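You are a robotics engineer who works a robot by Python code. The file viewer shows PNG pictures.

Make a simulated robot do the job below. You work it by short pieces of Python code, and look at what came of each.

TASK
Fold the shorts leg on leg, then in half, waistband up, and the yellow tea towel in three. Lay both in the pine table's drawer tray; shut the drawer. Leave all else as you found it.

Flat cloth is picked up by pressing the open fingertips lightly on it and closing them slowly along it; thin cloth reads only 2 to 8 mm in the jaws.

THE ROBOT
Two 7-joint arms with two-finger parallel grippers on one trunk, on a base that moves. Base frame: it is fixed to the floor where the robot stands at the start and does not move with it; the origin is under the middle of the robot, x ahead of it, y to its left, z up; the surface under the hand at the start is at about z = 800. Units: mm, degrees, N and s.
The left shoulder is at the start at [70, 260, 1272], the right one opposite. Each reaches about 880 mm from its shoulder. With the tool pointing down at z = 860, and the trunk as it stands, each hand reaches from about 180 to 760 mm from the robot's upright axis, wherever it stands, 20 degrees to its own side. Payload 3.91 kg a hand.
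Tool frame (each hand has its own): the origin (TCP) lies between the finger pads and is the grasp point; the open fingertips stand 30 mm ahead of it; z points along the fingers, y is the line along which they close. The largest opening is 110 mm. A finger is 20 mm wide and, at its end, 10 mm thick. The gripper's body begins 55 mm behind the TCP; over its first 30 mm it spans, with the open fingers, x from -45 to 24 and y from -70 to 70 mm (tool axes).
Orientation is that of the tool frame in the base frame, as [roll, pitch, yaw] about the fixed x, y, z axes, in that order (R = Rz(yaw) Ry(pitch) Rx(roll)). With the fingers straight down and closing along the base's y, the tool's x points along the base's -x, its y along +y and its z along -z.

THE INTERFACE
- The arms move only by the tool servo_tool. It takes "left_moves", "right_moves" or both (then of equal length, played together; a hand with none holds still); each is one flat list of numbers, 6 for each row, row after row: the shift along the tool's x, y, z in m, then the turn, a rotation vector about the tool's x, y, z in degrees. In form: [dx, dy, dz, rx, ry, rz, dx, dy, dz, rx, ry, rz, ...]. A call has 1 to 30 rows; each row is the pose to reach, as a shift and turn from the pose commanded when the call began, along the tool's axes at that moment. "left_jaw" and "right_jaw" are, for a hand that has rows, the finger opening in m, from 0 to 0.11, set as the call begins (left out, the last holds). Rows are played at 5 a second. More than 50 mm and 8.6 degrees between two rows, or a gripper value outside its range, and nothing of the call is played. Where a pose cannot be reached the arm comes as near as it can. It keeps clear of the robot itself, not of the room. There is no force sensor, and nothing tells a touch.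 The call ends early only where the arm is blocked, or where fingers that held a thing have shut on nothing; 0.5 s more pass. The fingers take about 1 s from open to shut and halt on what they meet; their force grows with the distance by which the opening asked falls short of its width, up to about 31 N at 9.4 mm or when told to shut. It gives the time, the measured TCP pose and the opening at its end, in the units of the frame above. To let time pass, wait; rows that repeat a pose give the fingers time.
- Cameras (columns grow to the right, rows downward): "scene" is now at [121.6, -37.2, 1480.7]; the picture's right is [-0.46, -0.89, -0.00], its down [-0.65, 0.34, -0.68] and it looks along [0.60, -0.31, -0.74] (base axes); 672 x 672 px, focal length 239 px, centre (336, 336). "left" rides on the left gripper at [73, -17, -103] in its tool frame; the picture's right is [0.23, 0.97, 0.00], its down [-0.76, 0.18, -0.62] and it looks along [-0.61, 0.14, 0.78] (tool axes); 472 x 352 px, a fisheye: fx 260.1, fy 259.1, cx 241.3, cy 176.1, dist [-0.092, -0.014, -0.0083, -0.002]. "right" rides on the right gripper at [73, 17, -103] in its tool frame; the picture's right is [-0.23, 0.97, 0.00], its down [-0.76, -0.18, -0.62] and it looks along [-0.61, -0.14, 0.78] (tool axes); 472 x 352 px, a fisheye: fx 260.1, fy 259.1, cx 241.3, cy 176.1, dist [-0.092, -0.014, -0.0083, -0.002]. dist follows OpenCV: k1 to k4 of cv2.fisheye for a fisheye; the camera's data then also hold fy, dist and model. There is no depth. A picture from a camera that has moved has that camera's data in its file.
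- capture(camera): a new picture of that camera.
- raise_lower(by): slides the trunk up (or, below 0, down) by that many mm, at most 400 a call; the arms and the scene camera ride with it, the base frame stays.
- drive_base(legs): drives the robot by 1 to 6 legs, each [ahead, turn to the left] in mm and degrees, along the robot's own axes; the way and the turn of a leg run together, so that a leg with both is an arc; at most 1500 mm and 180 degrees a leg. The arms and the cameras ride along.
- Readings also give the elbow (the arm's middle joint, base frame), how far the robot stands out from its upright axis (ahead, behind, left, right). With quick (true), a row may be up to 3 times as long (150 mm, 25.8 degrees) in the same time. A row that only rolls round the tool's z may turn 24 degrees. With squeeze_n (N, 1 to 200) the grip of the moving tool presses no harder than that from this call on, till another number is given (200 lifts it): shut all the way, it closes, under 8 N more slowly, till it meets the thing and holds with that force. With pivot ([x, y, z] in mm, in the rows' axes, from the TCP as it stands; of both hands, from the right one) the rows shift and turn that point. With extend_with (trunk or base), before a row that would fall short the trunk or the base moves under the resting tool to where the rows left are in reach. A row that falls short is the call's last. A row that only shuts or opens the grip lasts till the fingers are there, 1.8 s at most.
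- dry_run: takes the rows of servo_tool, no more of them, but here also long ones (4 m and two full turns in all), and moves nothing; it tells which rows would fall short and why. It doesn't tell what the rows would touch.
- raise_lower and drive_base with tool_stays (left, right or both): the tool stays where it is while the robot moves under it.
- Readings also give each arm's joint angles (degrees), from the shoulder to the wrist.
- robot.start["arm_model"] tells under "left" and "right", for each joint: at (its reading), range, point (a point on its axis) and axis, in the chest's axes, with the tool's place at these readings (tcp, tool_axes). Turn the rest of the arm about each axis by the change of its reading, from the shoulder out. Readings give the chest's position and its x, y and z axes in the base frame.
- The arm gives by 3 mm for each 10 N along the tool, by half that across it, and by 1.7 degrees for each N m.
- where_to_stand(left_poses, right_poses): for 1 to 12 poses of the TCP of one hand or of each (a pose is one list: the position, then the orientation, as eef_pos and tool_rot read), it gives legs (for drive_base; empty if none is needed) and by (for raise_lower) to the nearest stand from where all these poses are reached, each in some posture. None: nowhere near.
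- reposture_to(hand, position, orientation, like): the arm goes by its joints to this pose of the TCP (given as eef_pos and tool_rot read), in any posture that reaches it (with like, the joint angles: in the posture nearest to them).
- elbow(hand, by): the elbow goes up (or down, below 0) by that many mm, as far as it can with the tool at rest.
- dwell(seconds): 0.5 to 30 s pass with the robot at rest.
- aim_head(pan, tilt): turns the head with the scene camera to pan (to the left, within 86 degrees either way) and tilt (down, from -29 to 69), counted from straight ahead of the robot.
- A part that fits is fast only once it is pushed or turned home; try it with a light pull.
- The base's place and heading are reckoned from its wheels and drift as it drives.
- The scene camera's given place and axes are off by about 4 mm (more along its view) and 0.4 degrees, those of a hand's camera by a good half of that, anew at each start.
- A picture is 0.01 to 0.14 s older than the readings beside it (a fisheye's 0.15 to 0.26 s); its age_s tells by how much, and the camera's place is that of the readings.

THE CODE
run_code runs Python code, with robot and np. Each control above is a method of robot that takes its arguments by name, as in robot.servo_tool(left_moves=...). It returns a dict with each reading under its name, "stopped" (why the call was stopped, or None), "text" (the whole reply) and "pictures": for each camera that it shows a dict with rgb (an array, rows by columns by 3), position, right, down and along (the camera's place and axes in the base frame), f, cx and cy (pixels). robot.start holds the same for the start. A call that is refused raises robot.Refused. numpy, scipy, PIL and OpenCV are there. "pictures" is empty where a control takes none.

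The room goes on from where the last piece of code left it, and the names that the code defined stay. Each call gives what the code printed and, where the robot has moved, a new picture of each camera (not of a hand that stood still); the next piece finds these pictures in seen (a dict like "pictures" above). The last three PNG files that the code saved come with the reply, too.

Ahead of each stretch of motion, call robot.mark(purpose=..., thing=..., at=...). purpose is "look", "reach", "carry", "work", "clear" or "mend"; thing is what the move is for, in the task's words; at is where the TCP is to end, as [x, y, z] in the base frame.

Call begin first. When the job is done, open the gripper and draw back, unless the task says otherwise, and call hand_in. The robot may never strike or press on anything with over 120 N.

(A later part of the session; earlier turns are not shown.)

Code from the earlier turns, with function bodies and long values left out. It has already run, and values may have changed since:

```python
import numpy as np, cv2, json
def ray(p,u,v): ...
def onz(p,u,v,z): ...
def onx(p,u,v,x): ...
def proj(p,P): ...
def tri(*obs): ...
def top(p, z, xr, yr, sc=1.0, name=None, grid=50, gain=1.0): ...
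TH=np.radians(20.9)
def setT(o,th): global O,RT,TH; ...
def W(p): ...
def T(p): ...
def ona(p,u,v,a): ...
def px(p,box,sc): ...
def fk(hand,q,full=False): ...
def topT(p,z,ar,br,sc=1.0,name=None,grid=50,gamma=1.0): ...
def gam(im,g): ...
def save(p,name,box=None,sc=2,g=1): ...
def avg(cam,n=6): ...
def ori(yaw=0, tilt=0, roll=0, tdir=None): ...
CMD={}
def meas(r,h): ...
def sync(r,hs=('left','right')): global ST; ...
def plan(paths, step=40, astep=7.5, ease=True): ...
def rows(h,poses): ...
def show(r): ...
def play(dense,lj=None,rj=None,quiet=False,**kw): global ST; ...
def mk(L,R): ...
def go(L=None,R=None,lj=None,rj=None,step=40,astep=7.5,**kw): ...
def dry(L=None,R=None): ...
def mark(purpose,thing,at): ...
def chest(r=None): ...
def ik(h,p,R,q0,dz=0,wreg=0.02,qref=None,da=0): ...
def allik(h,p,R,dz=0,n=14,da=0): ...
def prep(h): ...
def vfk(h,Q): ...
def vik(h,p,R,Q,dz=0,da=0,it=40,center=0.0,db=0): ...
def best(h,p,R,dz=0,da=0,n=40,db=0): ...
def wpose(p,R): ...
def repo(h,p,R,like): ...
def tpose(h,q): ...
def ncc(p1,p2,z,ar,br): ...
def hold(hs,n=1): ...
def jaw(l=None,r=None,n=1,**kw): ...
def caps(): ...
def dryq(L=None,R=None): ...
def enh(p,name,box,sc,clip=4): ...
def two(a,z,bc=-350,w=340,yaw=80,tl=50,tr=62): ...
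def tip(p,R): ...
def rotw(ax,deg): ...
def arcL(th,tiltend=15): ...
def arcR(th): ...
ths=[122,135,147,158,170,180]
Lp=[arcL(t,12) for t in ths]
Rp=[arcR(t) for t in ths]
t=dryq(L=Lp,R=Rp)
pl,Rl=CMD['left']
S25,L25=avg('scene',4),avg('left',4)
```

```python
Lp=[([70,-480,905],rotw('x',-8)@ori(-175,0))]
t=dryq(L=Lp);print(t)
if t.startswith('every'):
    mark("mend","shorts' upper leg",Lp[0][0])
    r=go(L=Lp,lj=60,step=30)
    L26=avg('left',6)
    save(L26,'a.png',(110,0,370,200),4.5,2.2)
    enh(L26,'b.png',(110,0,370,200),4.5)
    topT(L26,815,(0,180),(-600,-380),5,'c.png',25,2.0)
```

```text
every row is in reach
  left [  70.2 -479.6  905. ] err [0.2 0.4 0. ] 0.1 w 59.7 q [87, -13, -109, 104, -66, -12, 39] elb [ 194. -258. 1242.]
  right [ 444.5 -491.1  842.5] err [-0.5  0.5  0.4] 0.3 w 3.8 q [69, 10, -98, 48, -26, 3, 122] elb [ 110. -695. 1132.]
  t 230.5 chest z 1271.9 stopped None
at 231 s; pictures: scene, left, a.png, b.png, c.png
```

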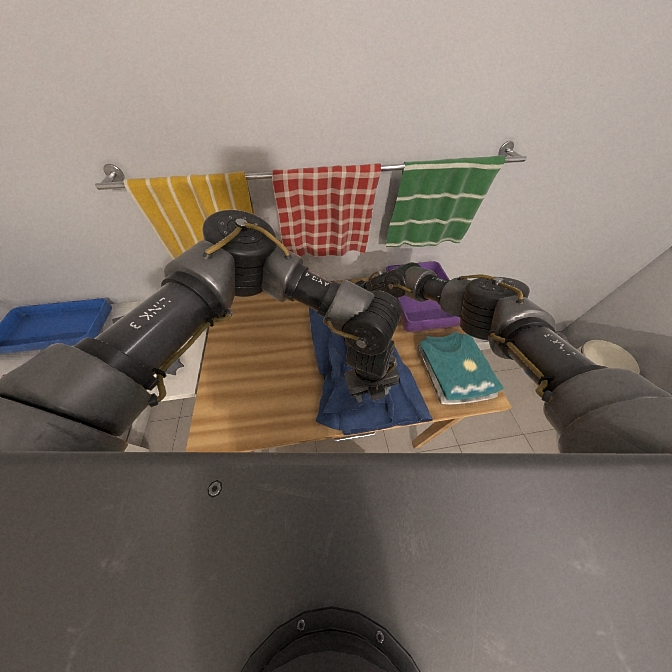

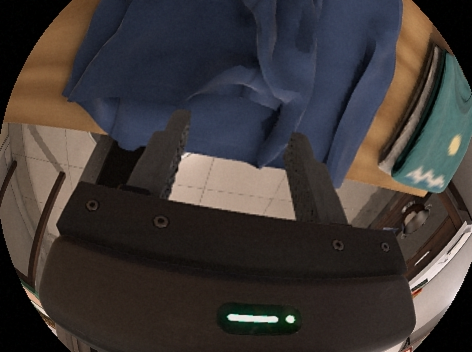

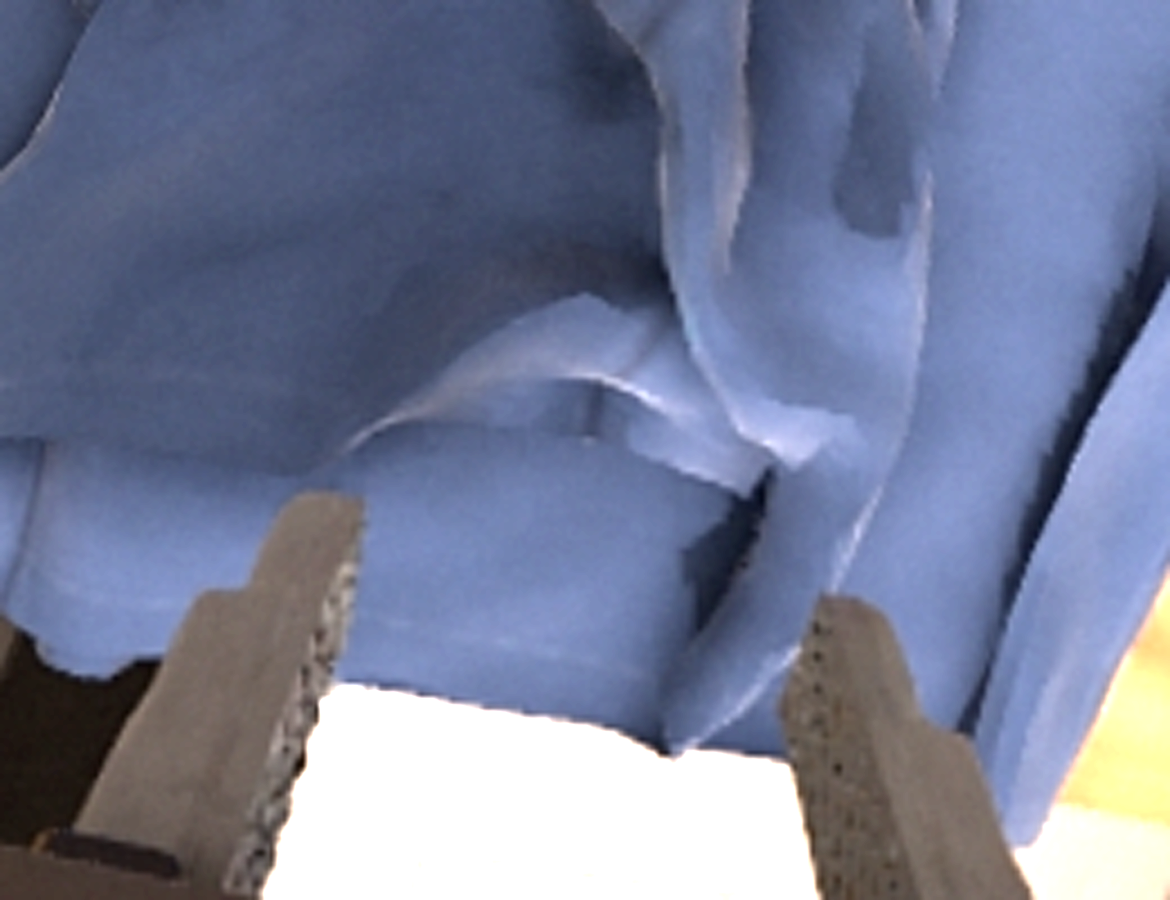

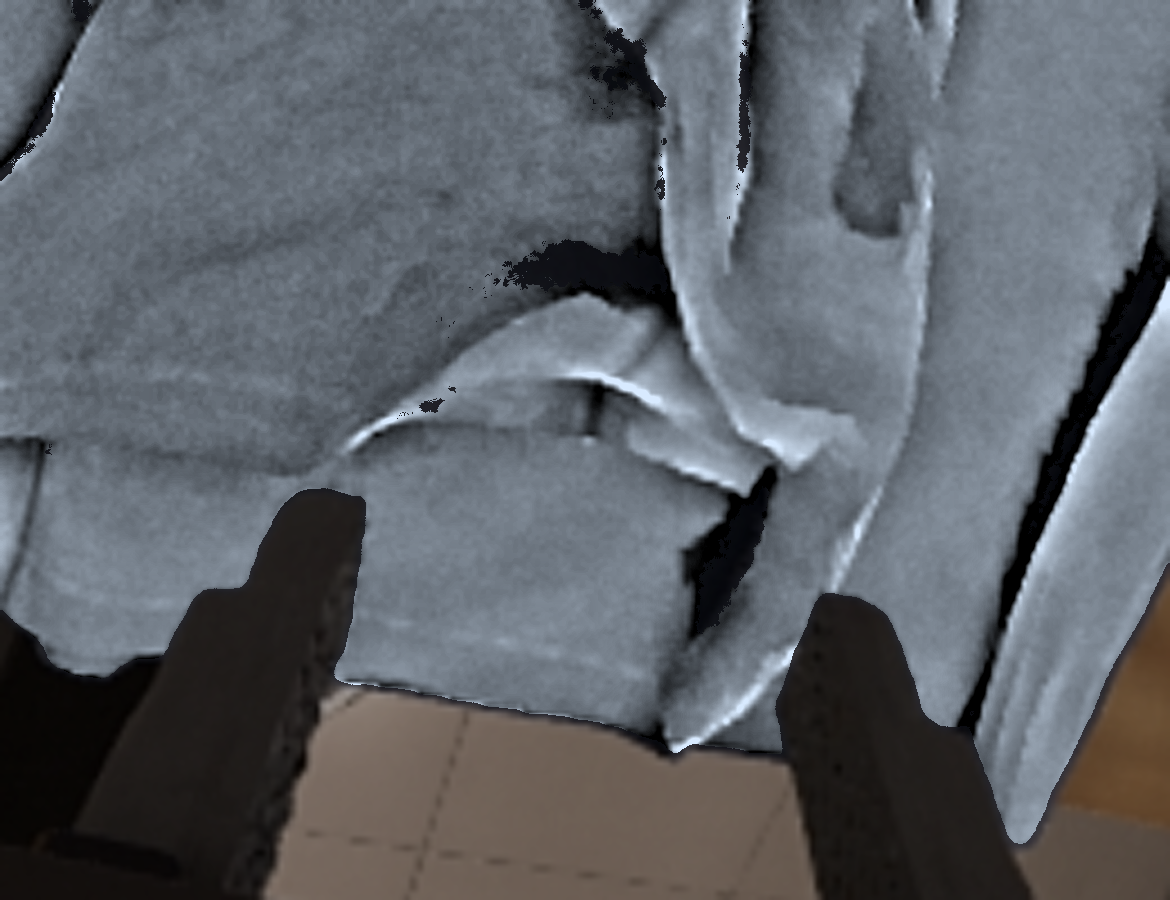

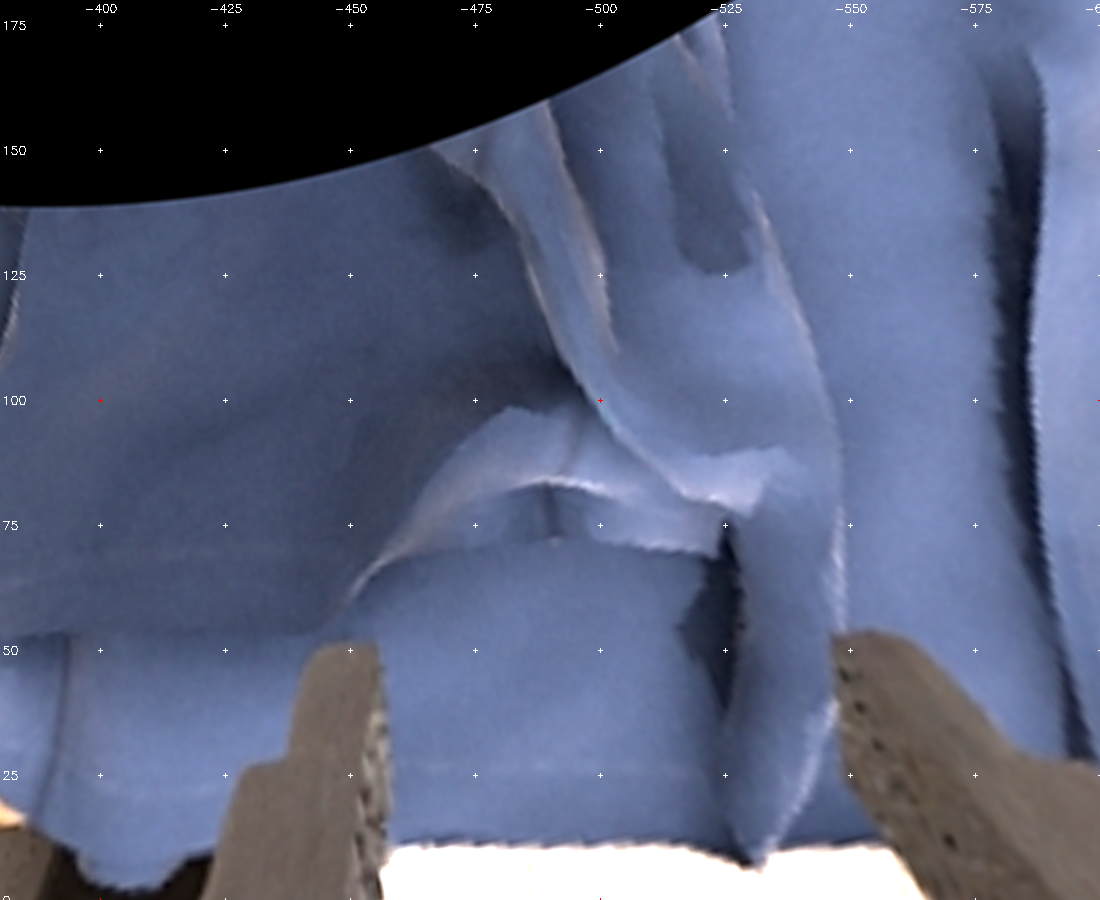

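```python
Rg=rotw('x',-3)@ori(-172,0)
Lp=[tip([84,-489,813],Rg)]
t=dryq(L=Lp);print(t)
if t.startswith('every'):
    r=go(L=Lp,lj=48,step=14)
    L27=avg('left',4)
    save(L27,'a.png',(140,20,350,200),5,2.3)
```

```text
every row is in reach
  left [  83.2 -487.9  842.8] err [-0.8 -0.5 -0.2] 0.3 w 47.5 q [80, -17, -115, 90, -65, -10, 34] elb [ 175. -280. 1200.]
  right [ 444.3 -491.8  842.7] err [-0.7 -0.1  0.6] 0.3 w 3.8 q [69, 10, -98, 48, -26, 3, 122] elb [ 110. -695. 1132.]
  t 232.0 chest z 1271.9 stopped None
at 232 s; pictures: scene, left, a.png
```

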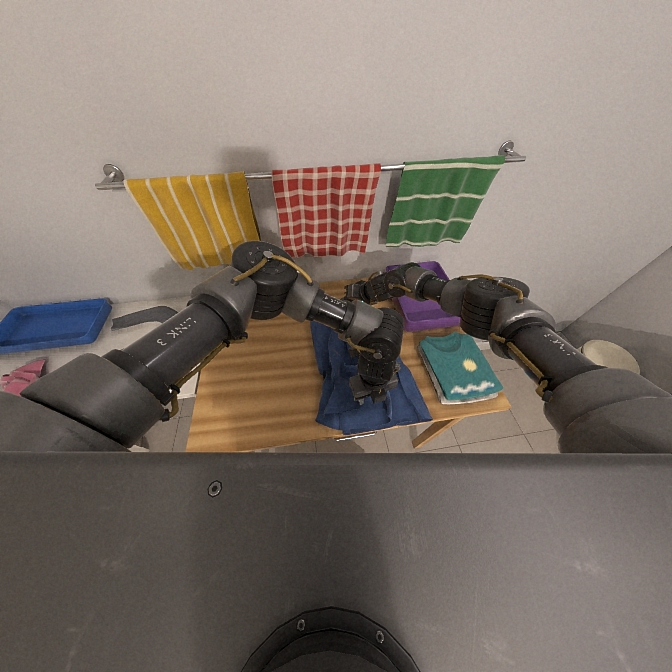

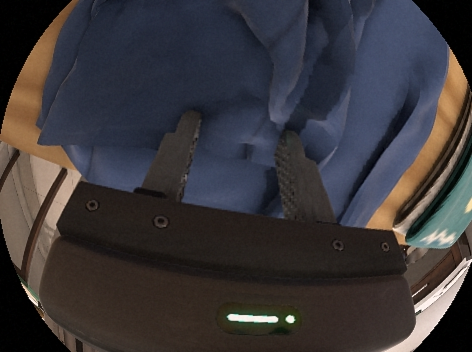

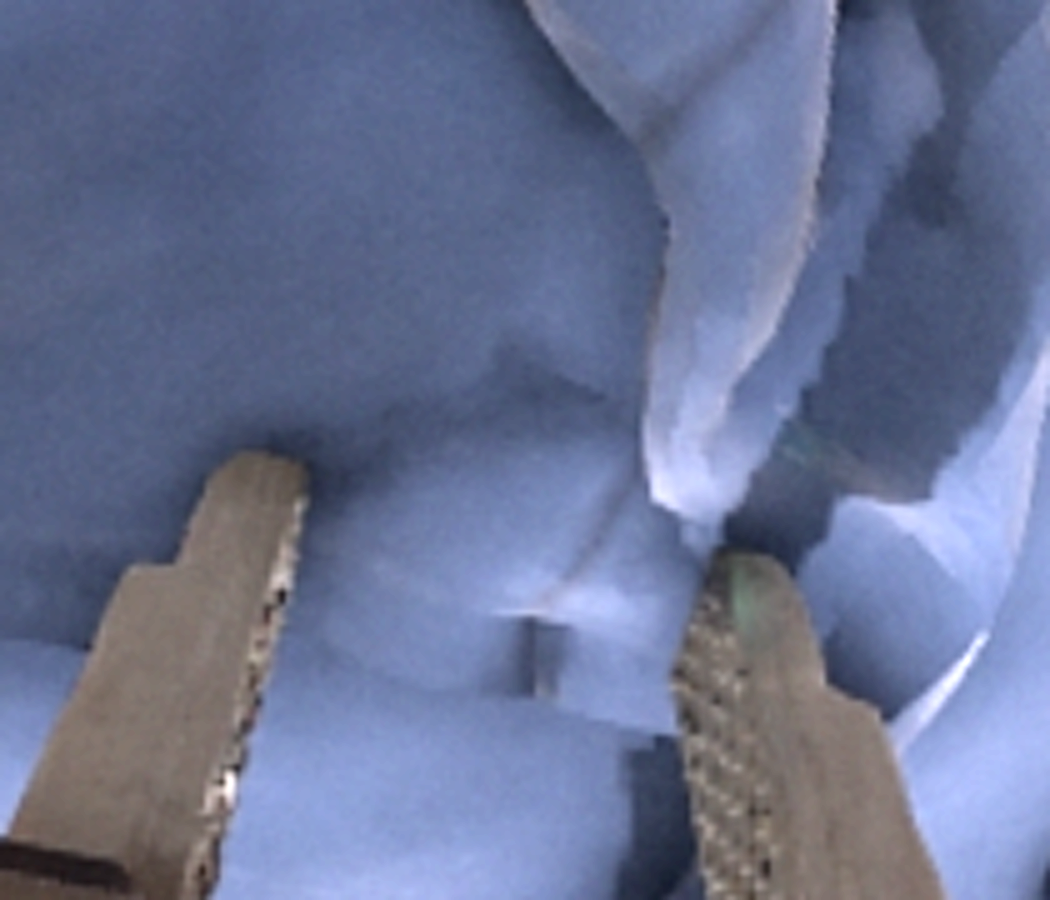

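```python
pl,Rl=CMD['left']
r=play({'left':[(pl+[-2,-2,-1],Rl)]*7},lj=0,squeeze_n=7,quiet=True)
r=jaw(l=0,squeeze_n=200)
r=go(L=[(pl+[-8,-10,45],None)],step=15)
S28,L28=avg('scene',2),avg('left',3)
save(L28,'a.png',(80,0,400,200),3.6,2.3)
save(S28,'b.png',(300,340,440,450),7,1.8)
```

```text
left [  81.8 -489.8  841.9] err [-0.2 -0.3 -0.1] 0.2 w 2.3 q [80, -17, -115, 89, -65, -10, 34] elb [ 175. -280. 1199.]
  right [ 444.3 -491.7  842.6] err [-0.7 -0.1  0.5] 0.3 w 3.8 q [69, 10, -98, 48, -26, 3, 122] elb [ 110. -695. 1132.]
  t 234.8 chest z 1271.9 stopped None
  left [  76.3 -497.5  888.1] err [ 0.3 -0.1  0.1] 0.3 w 2.3 q [85, -18, -110, 93, -69, -8, 38] elb [ 177. -285. 1229.]
  right [ 444.5 -491.6  842.4] err [-0.5  0.1  0.3] 0.3 w 3.8 q [69, 10, -98, 48, -26, 3, 122] elb [ 110. -695. 1132.]
  t 236.3 chest z 1271.9 stopped None
at 236 s; pictures: scene, left, a.png, b.png
```

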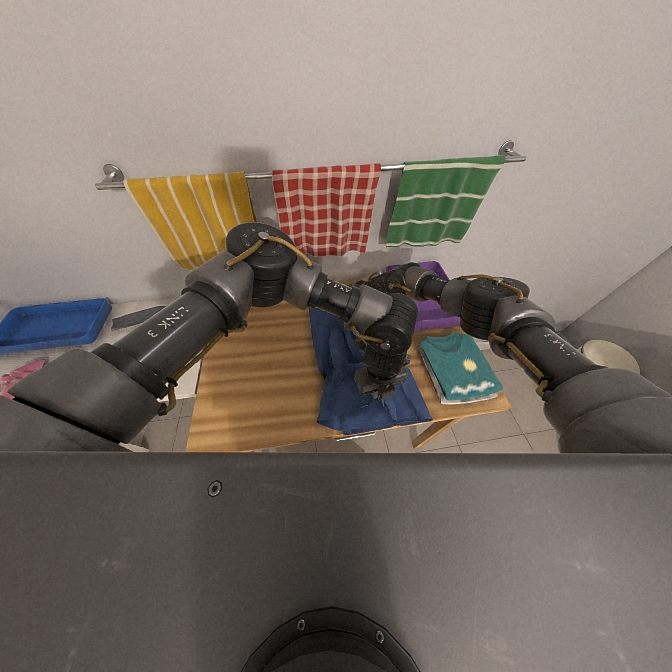

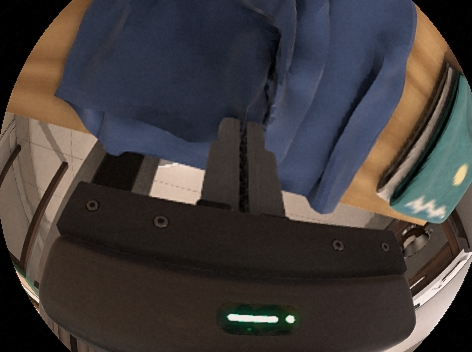

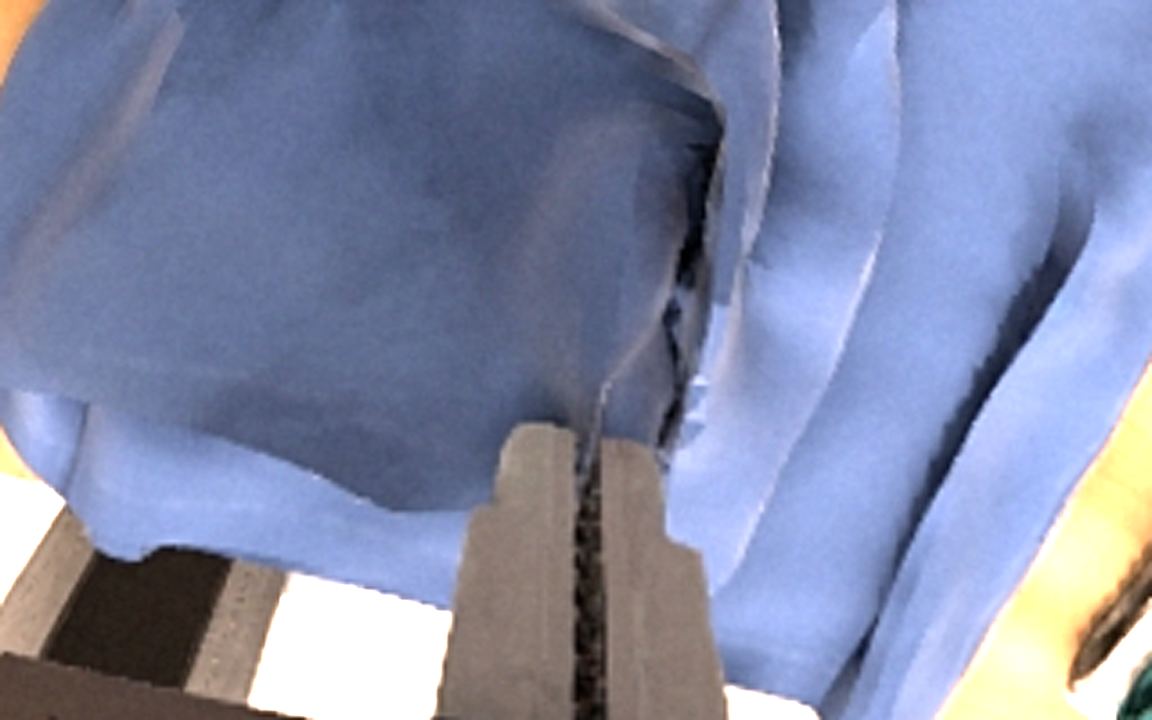

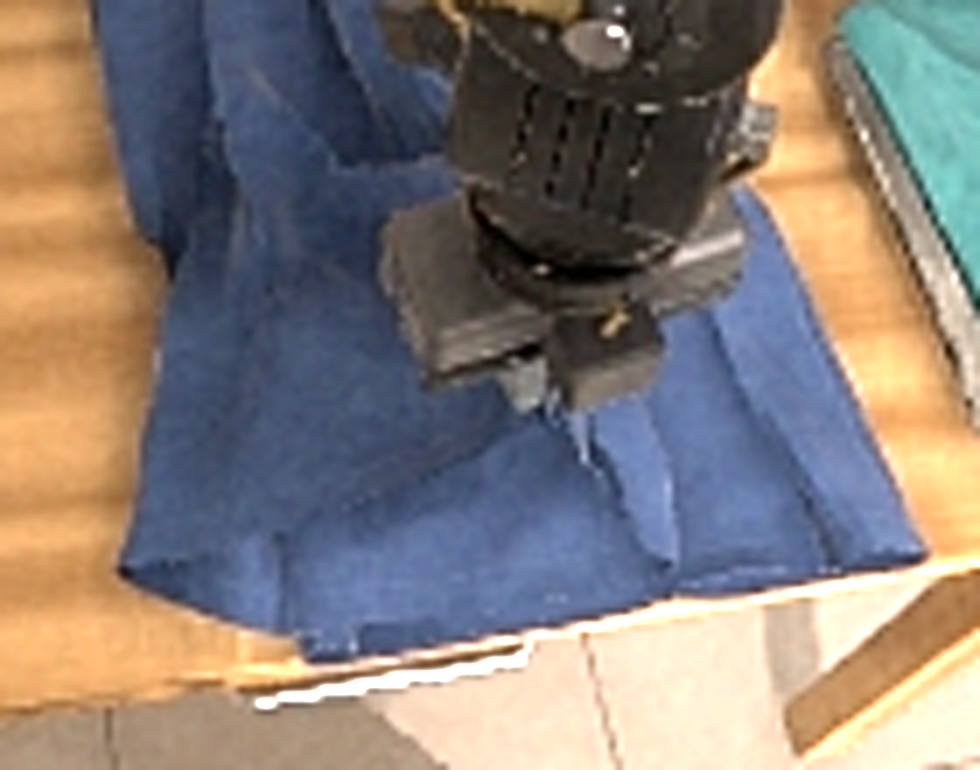

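```python
Rr=CMD['right'][1]
for te in(20,28,36,44):
    Lp=[tip([45,-550,895],rotw('x',-te*0.7)@ori(-175,0)),tip([22,-615,870],rotw('x',-te)@ori(-180,0)),tip([18,-628,835],rotw('x',-te)@ori(-180,0))]
    Rp=[tip([460,-478,860],Rr),tip([462,-492,850],Rr),tip([462,-495,832],Rr)]
    t=dryq(L=Lp,R=Rp);print(te,t)
    if t.startswith('every'):break
if t.startswith('every'):
    mark("mend","shorts' upper leg",Lp[-1][0])
    r=go(L=Lp,R=Rp,step=16,astep=5)
    S29,L29,R29=caps()
    save(L29,'a.png',(60,0,420,220),3.2,2.0)
    save(R29,'b.png',(60,0,420,230),3.2,1.8)
    save(S29,'c.png',(290,280,450,450),6,1.8)
```

```text
20 left hand would fall short: row 3 (row 3: the arm would meet the robot's body; short by 19.0 mm and 0.0 degrees; no clear posture reaches the last pose from here; it does
28 every row is in reach
  left [  18.2 -614.   861.3] err [ 0.2 -0.  -0.2] 0.2 w 2.3 q [71, -20, -109, 88, -50, -29, 18] elb [ 149. -296. 1152.]
  right [ 446.8 -507.9  854. ] err [-0.2  0.7 -0.1] 0.3 w 3.8 q [70, 12, -96, 50, -28, 4, 121] elb [ 109. -709. 1138.]
  t 239.6 chest z 1271.4 stopped None
at 240 s; pictures: scene, right, left, a.png, b.png, c.png
```

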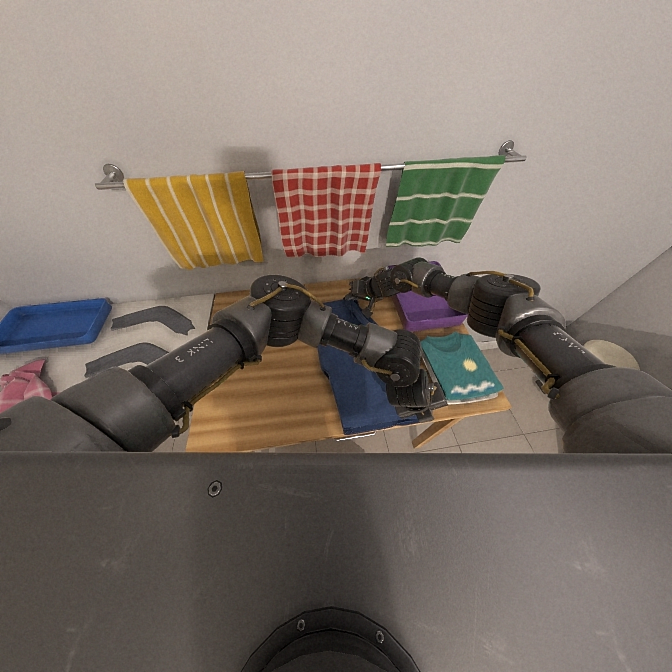

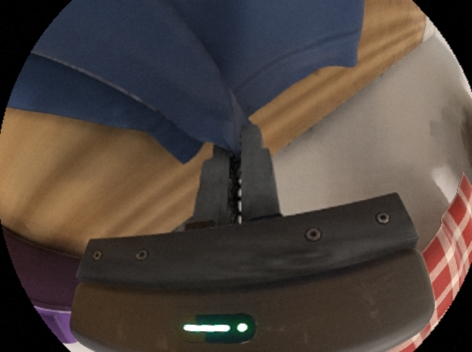

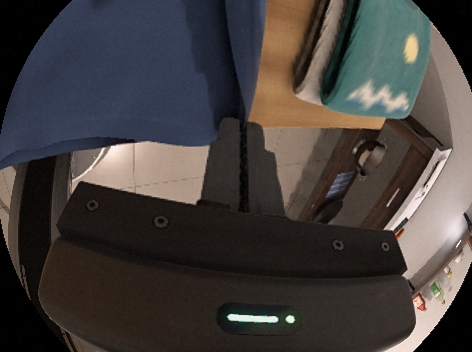

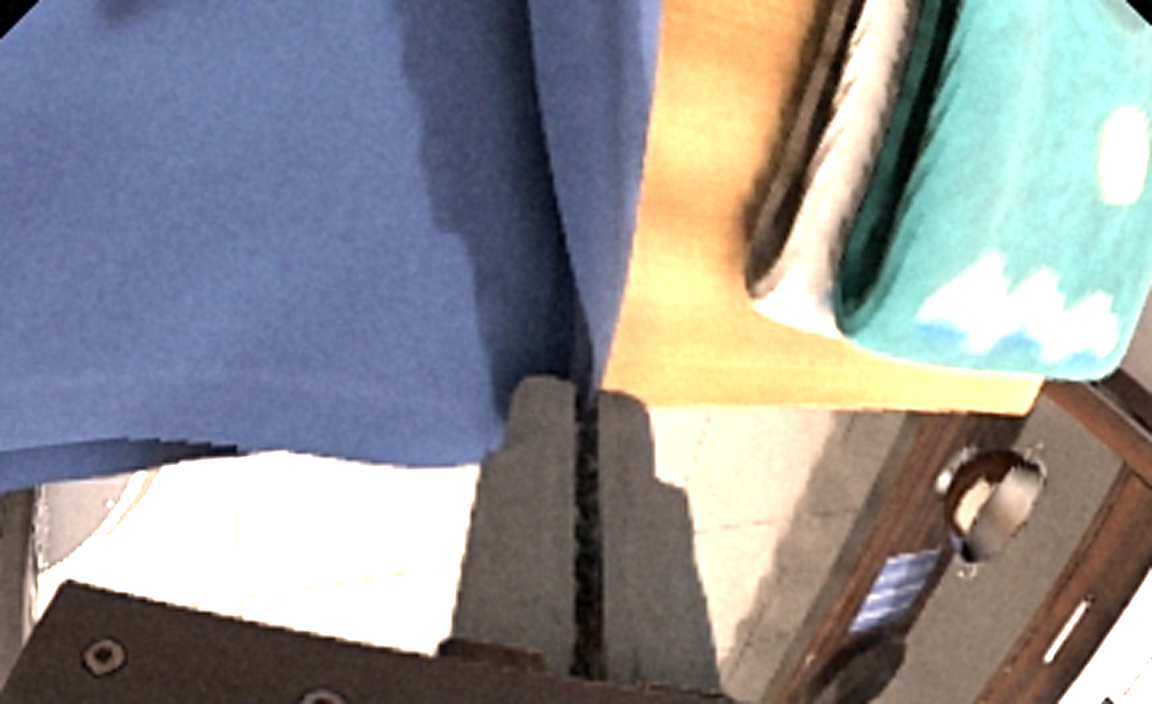

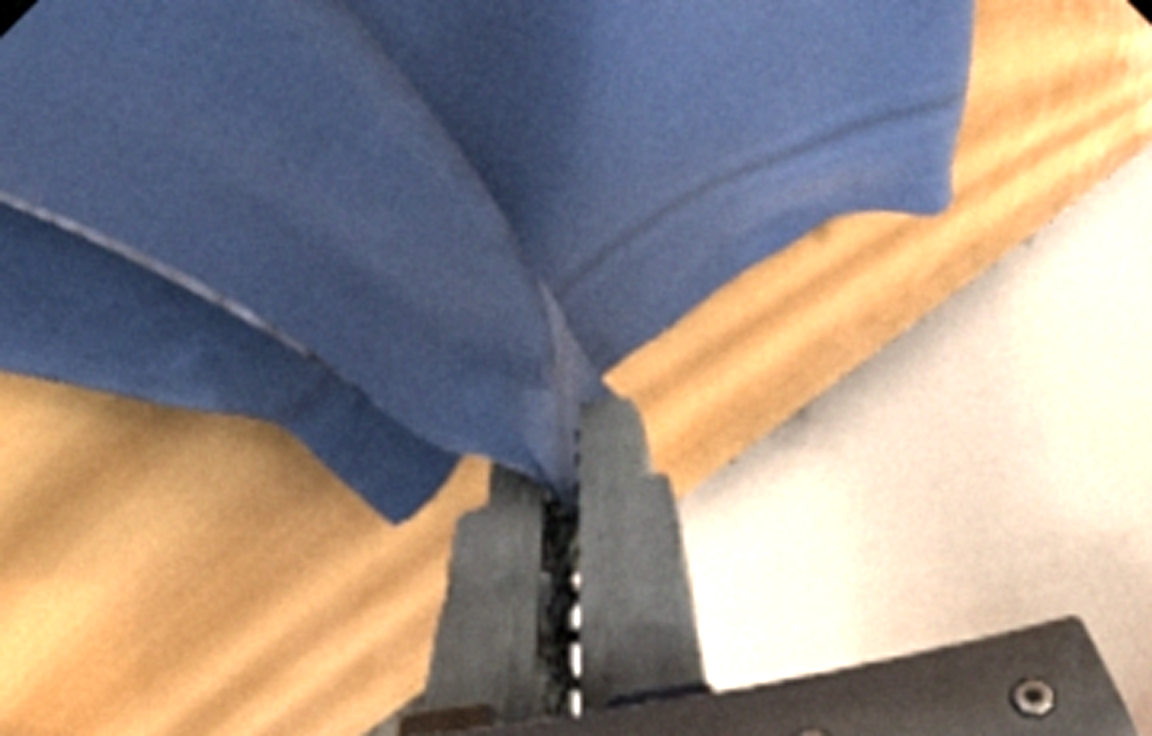

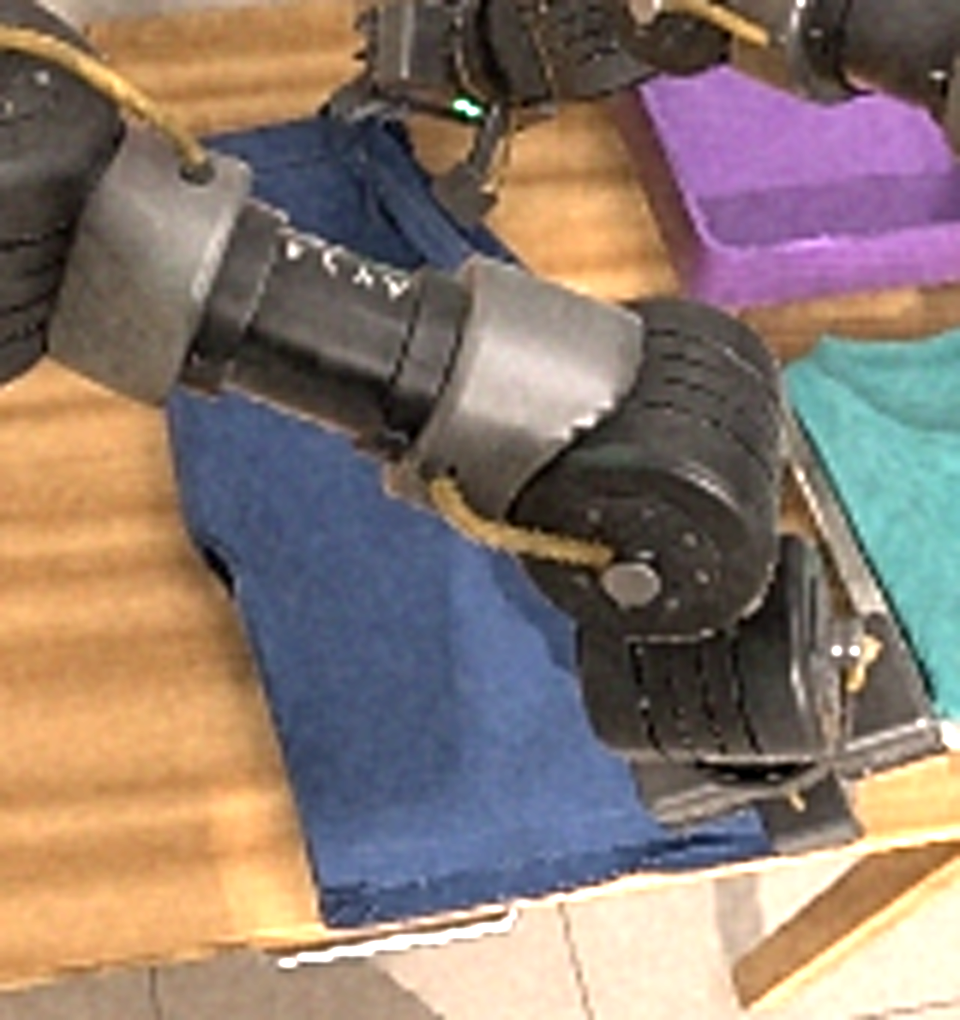

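```python
Rl=CMD['left'][1];Rr=CMD['right'][1]
Lp=[tip([14,-628,822],Rl)];Rp=[tip([461,-497,820],Rr)]
t=dryq(L=Lp,R=Rp);print(t)
if t.startswith('every'): r=go(L=Lp,R=Rp,step=8,quiet=True)
mark("clear","shorts",[130,-250,980])
jaw(l=30,r=34,quiet=True)
pl,Rl=CMD['left'];pr,Rr=CMD['right']
Lp=[(pl-Rl[:,2]*25+[0,-3,25],None),([60,-520,960],rotw('x',-20)@ori(-170,0)),([200,-250,990],ori(-115,20))]
Rp=[(pr-Rr[:,2]*30+[0,-12,12],None),([410,-540,930],ori(35,35)),([380,-540,960],ori(50,30))]
print(dryq(L=Lp,R=Rp))
r=go(L=Lp,R=Rp,step=[18,35,42])
S30,L30,R30=avg('scene',4),avg('left',2),avg('right',3)
topT(S30,812,(-30,520),(-700,-240),2.2,'a.png',50,1.7)
topT(R30,810,(300,540),(-620,-300),3.4,'b.png',25,1.7)
```

```text
every row is in reach
every row is in reach
  left [ 199.7 -249.9  989.9] err [-0.3  0.1 -0.1] 0.2 w 30.0 q [85, 38, -90, 118, -71, 4, 65] elb [ 201.   66. 1247.]
  right [ 380.1 -539.3  960.2] err [0.1 0.7 0.2] 0.4 w 33.8 q [91, 21, -111, 77, -40, 6, 90] elb [ 111. -770. 1267.]
  t 246.3 chest z 1272.0 stopped None
at 246 s; pictures: scene, right, left, a.png, b.png
```

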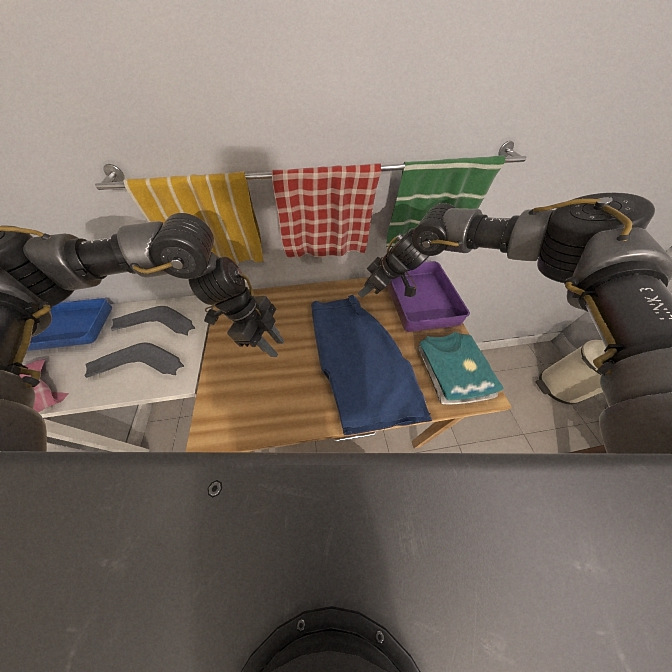

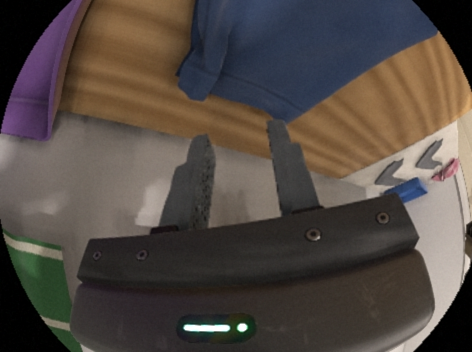

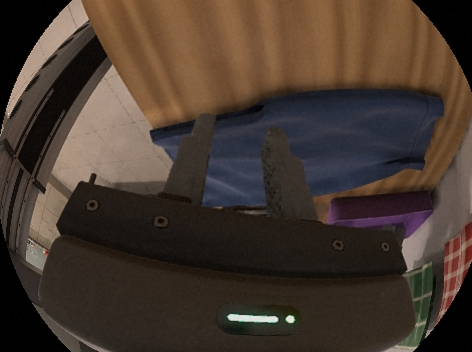

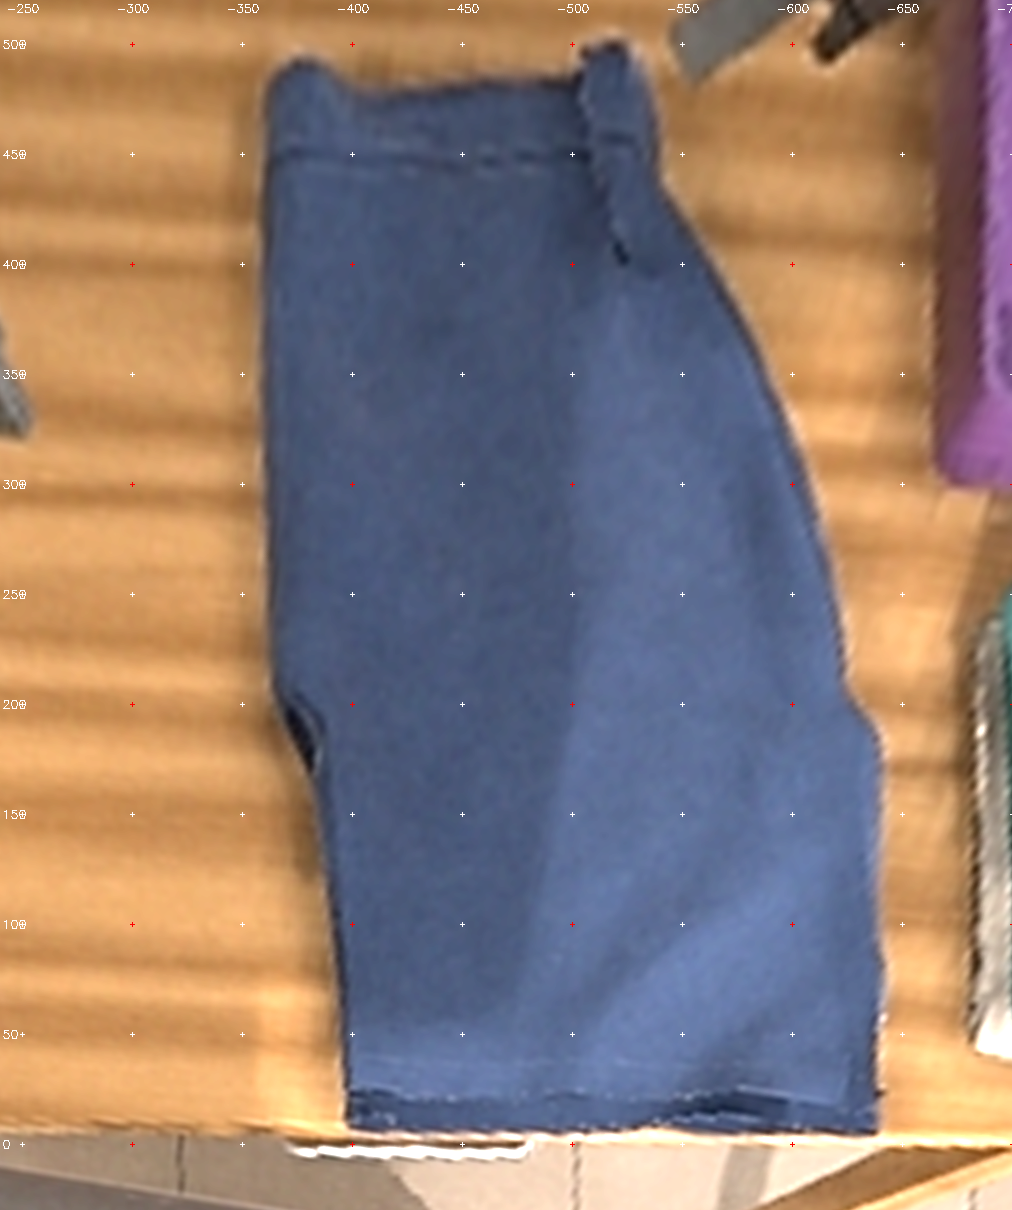

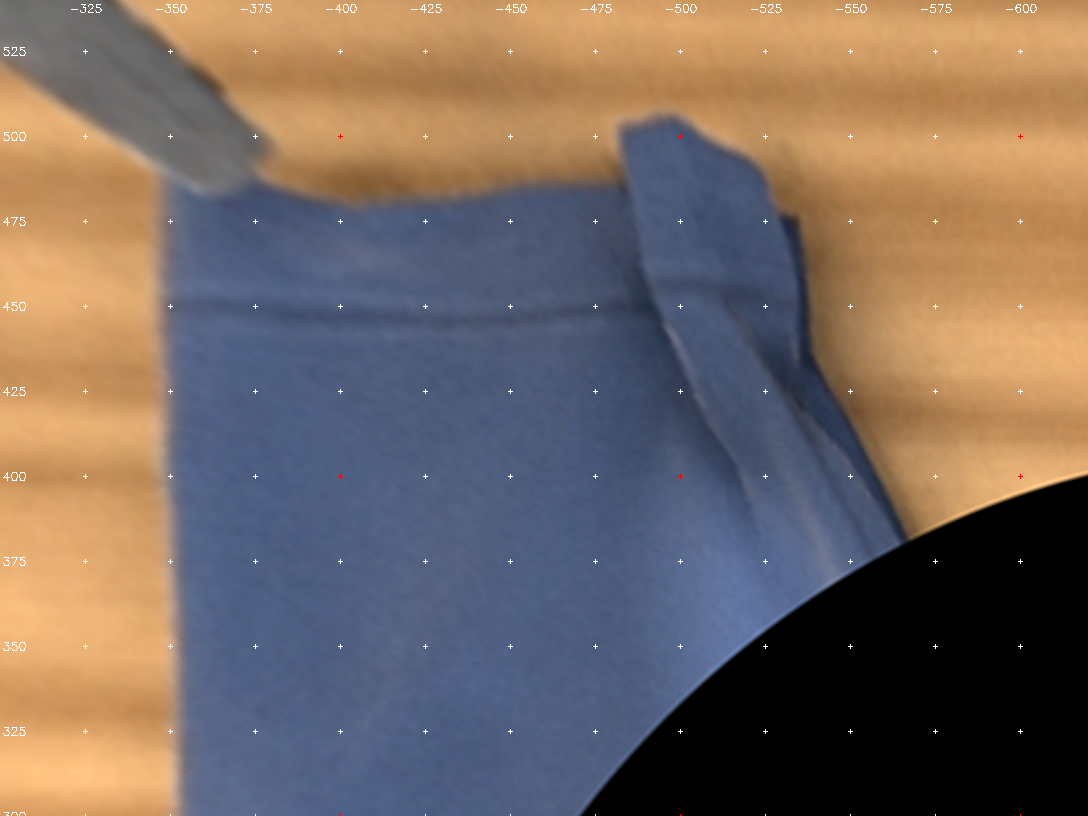

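```python
mark("reach","shorts' waistband",[455,-445,835])
r=robot.drive_base(legs=[[42,13]]);sync(r);show(r);print(T([*r['robot x, y, heading'][:2],0]),r['robot x, y, heading'][2]-np.degrees(TH))
Rs=ori(90,15)
Rg=rotw('y',6.5)@ori(90,8)
print(Rg.round(2))
Rp=[tip([485,-460,850],Rs),tip([485,-472,816],Rs),tip([485,-540,816],Rs),tip([480,-540,850],Rs),tip([465,-445,850],Rg),tip([462,-445,802],Rg)]
print(dryq(R=Rp))
S31,R31=avg('scene',3),avg('right',3)
topT(R31,810,(300,540),(-620,-300),3.4,'b.png',25,1.7)
```

```text
left [ 211.9 -150.3  989.3] err [0. 0. 0.] 0.0 w 30.0 q [86, 38, -90, 119, -71, 4, 65] elb [ 142.  156. 1247.]
  right [ 453.5 -391.3  959.5] err [0. 0. 0.] 0.0 w 33.8 q [91, 21, -111, 77, -40, 6, 90] elb [ 242. -678. 1267.]
  t 247.9 chest z 1271.9 stopped None
[-211.21702232 -340.09747056    0.        ] 3.5788439959742107
[[-0.02 -0.99 -0.11]
 [-0.99  0.    0.14]
 [-0.14  0.11 -0.98]]
every row is in reach
at 248 s; pictures: scene, right, left, b.png
```

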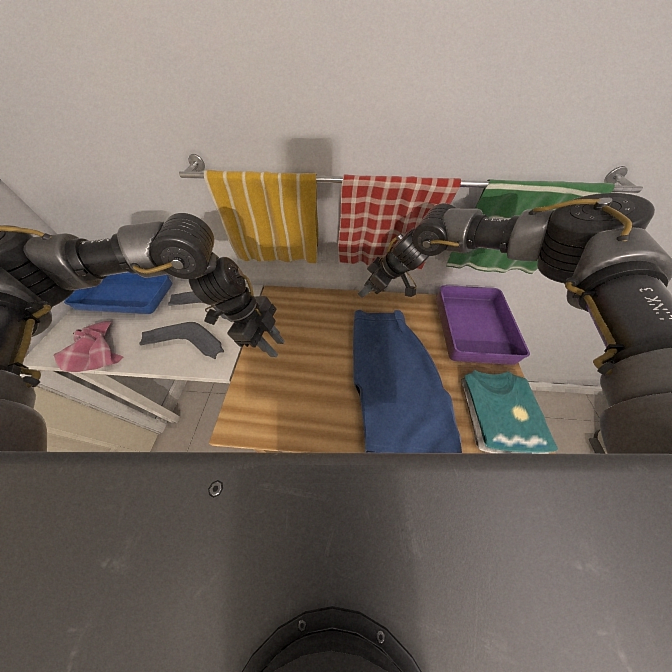

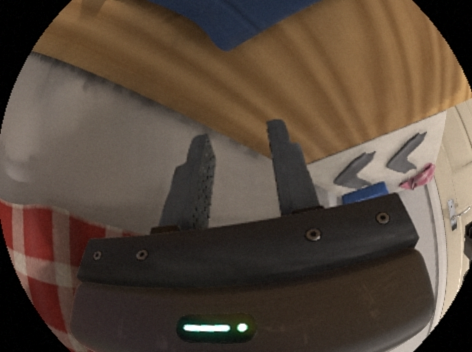

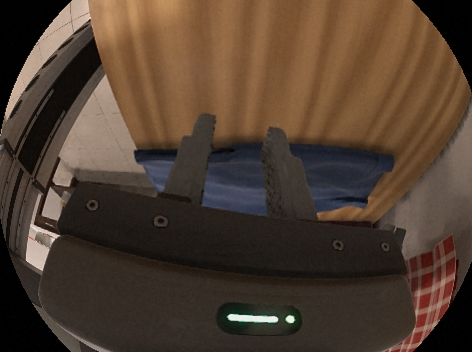

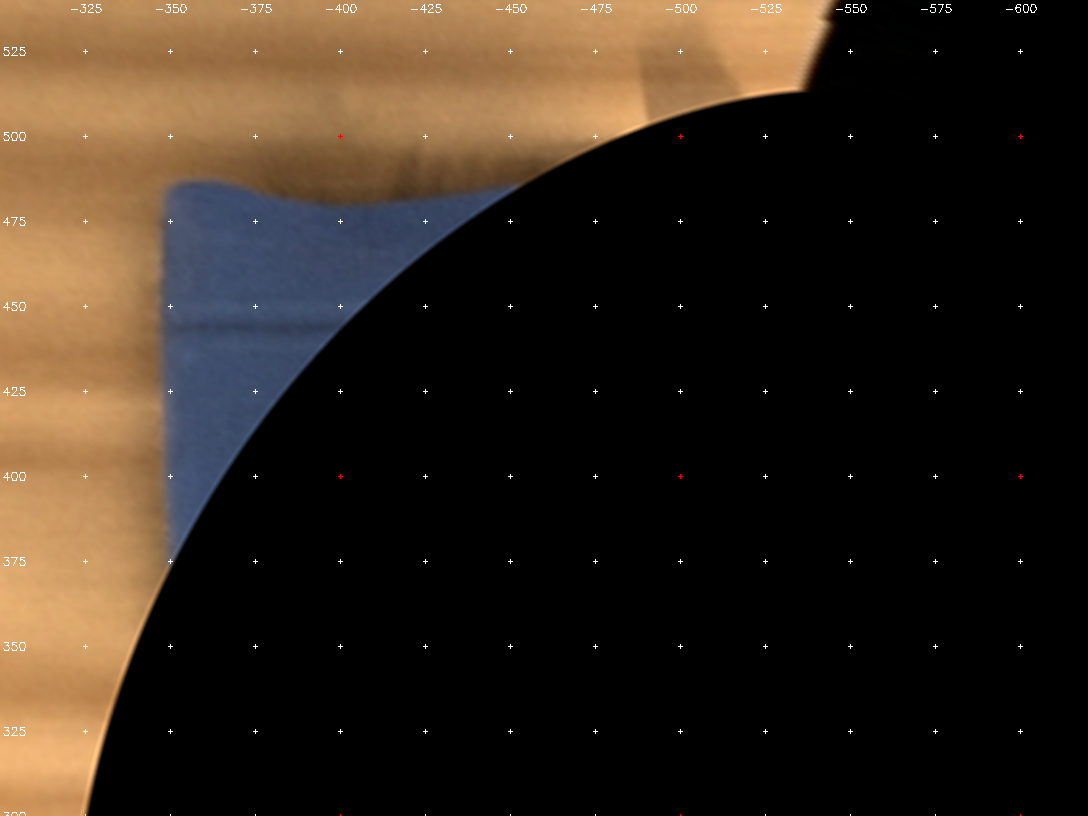

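```python
Rs=ori(90,12)
Rp=[tip([455,-455,850],Rs),tip([455,-472,815],Rs),tip([457,-548,813],Rs),tip([457,-552,850],Rs)]
mark("work","shorts' waistband",Rp[2][0])
r=go(R=Rp,step=[35,20,14,25],quiet=True)
mark("reach","shorts' waistband",[462,-445,832])
r=go(R=[tip([463,-460,865],Rg)],rj=72,step=30)
S32,R32=avg('scene',3),avg('right',3)
topT(R32,810,(360,560),(-580,-320),4,'b.png',25,1.7)
save(S32,'a.png',(330,280,450,380),8,1.7)
```

```text
left [ 211.4 -150.8  989.7] err [-0.5 -0.5  0.4] 0.0 w 30.0 q [86, 38, -90, 119, -71, 4, 65] elb [ 142.  156. 1247.]
  right [ 466.  -464.2  895.3] err [-0.4 -0.1  0.8] 0.3 w 71.8 q [86, 0, -136, 31, -56, 46, 49] elb [ 246. -543. 1226.]
  t 252.8 chest z 1271.7 stopped None
at 254 s; pictures: scene, right, b.png, a.png
```

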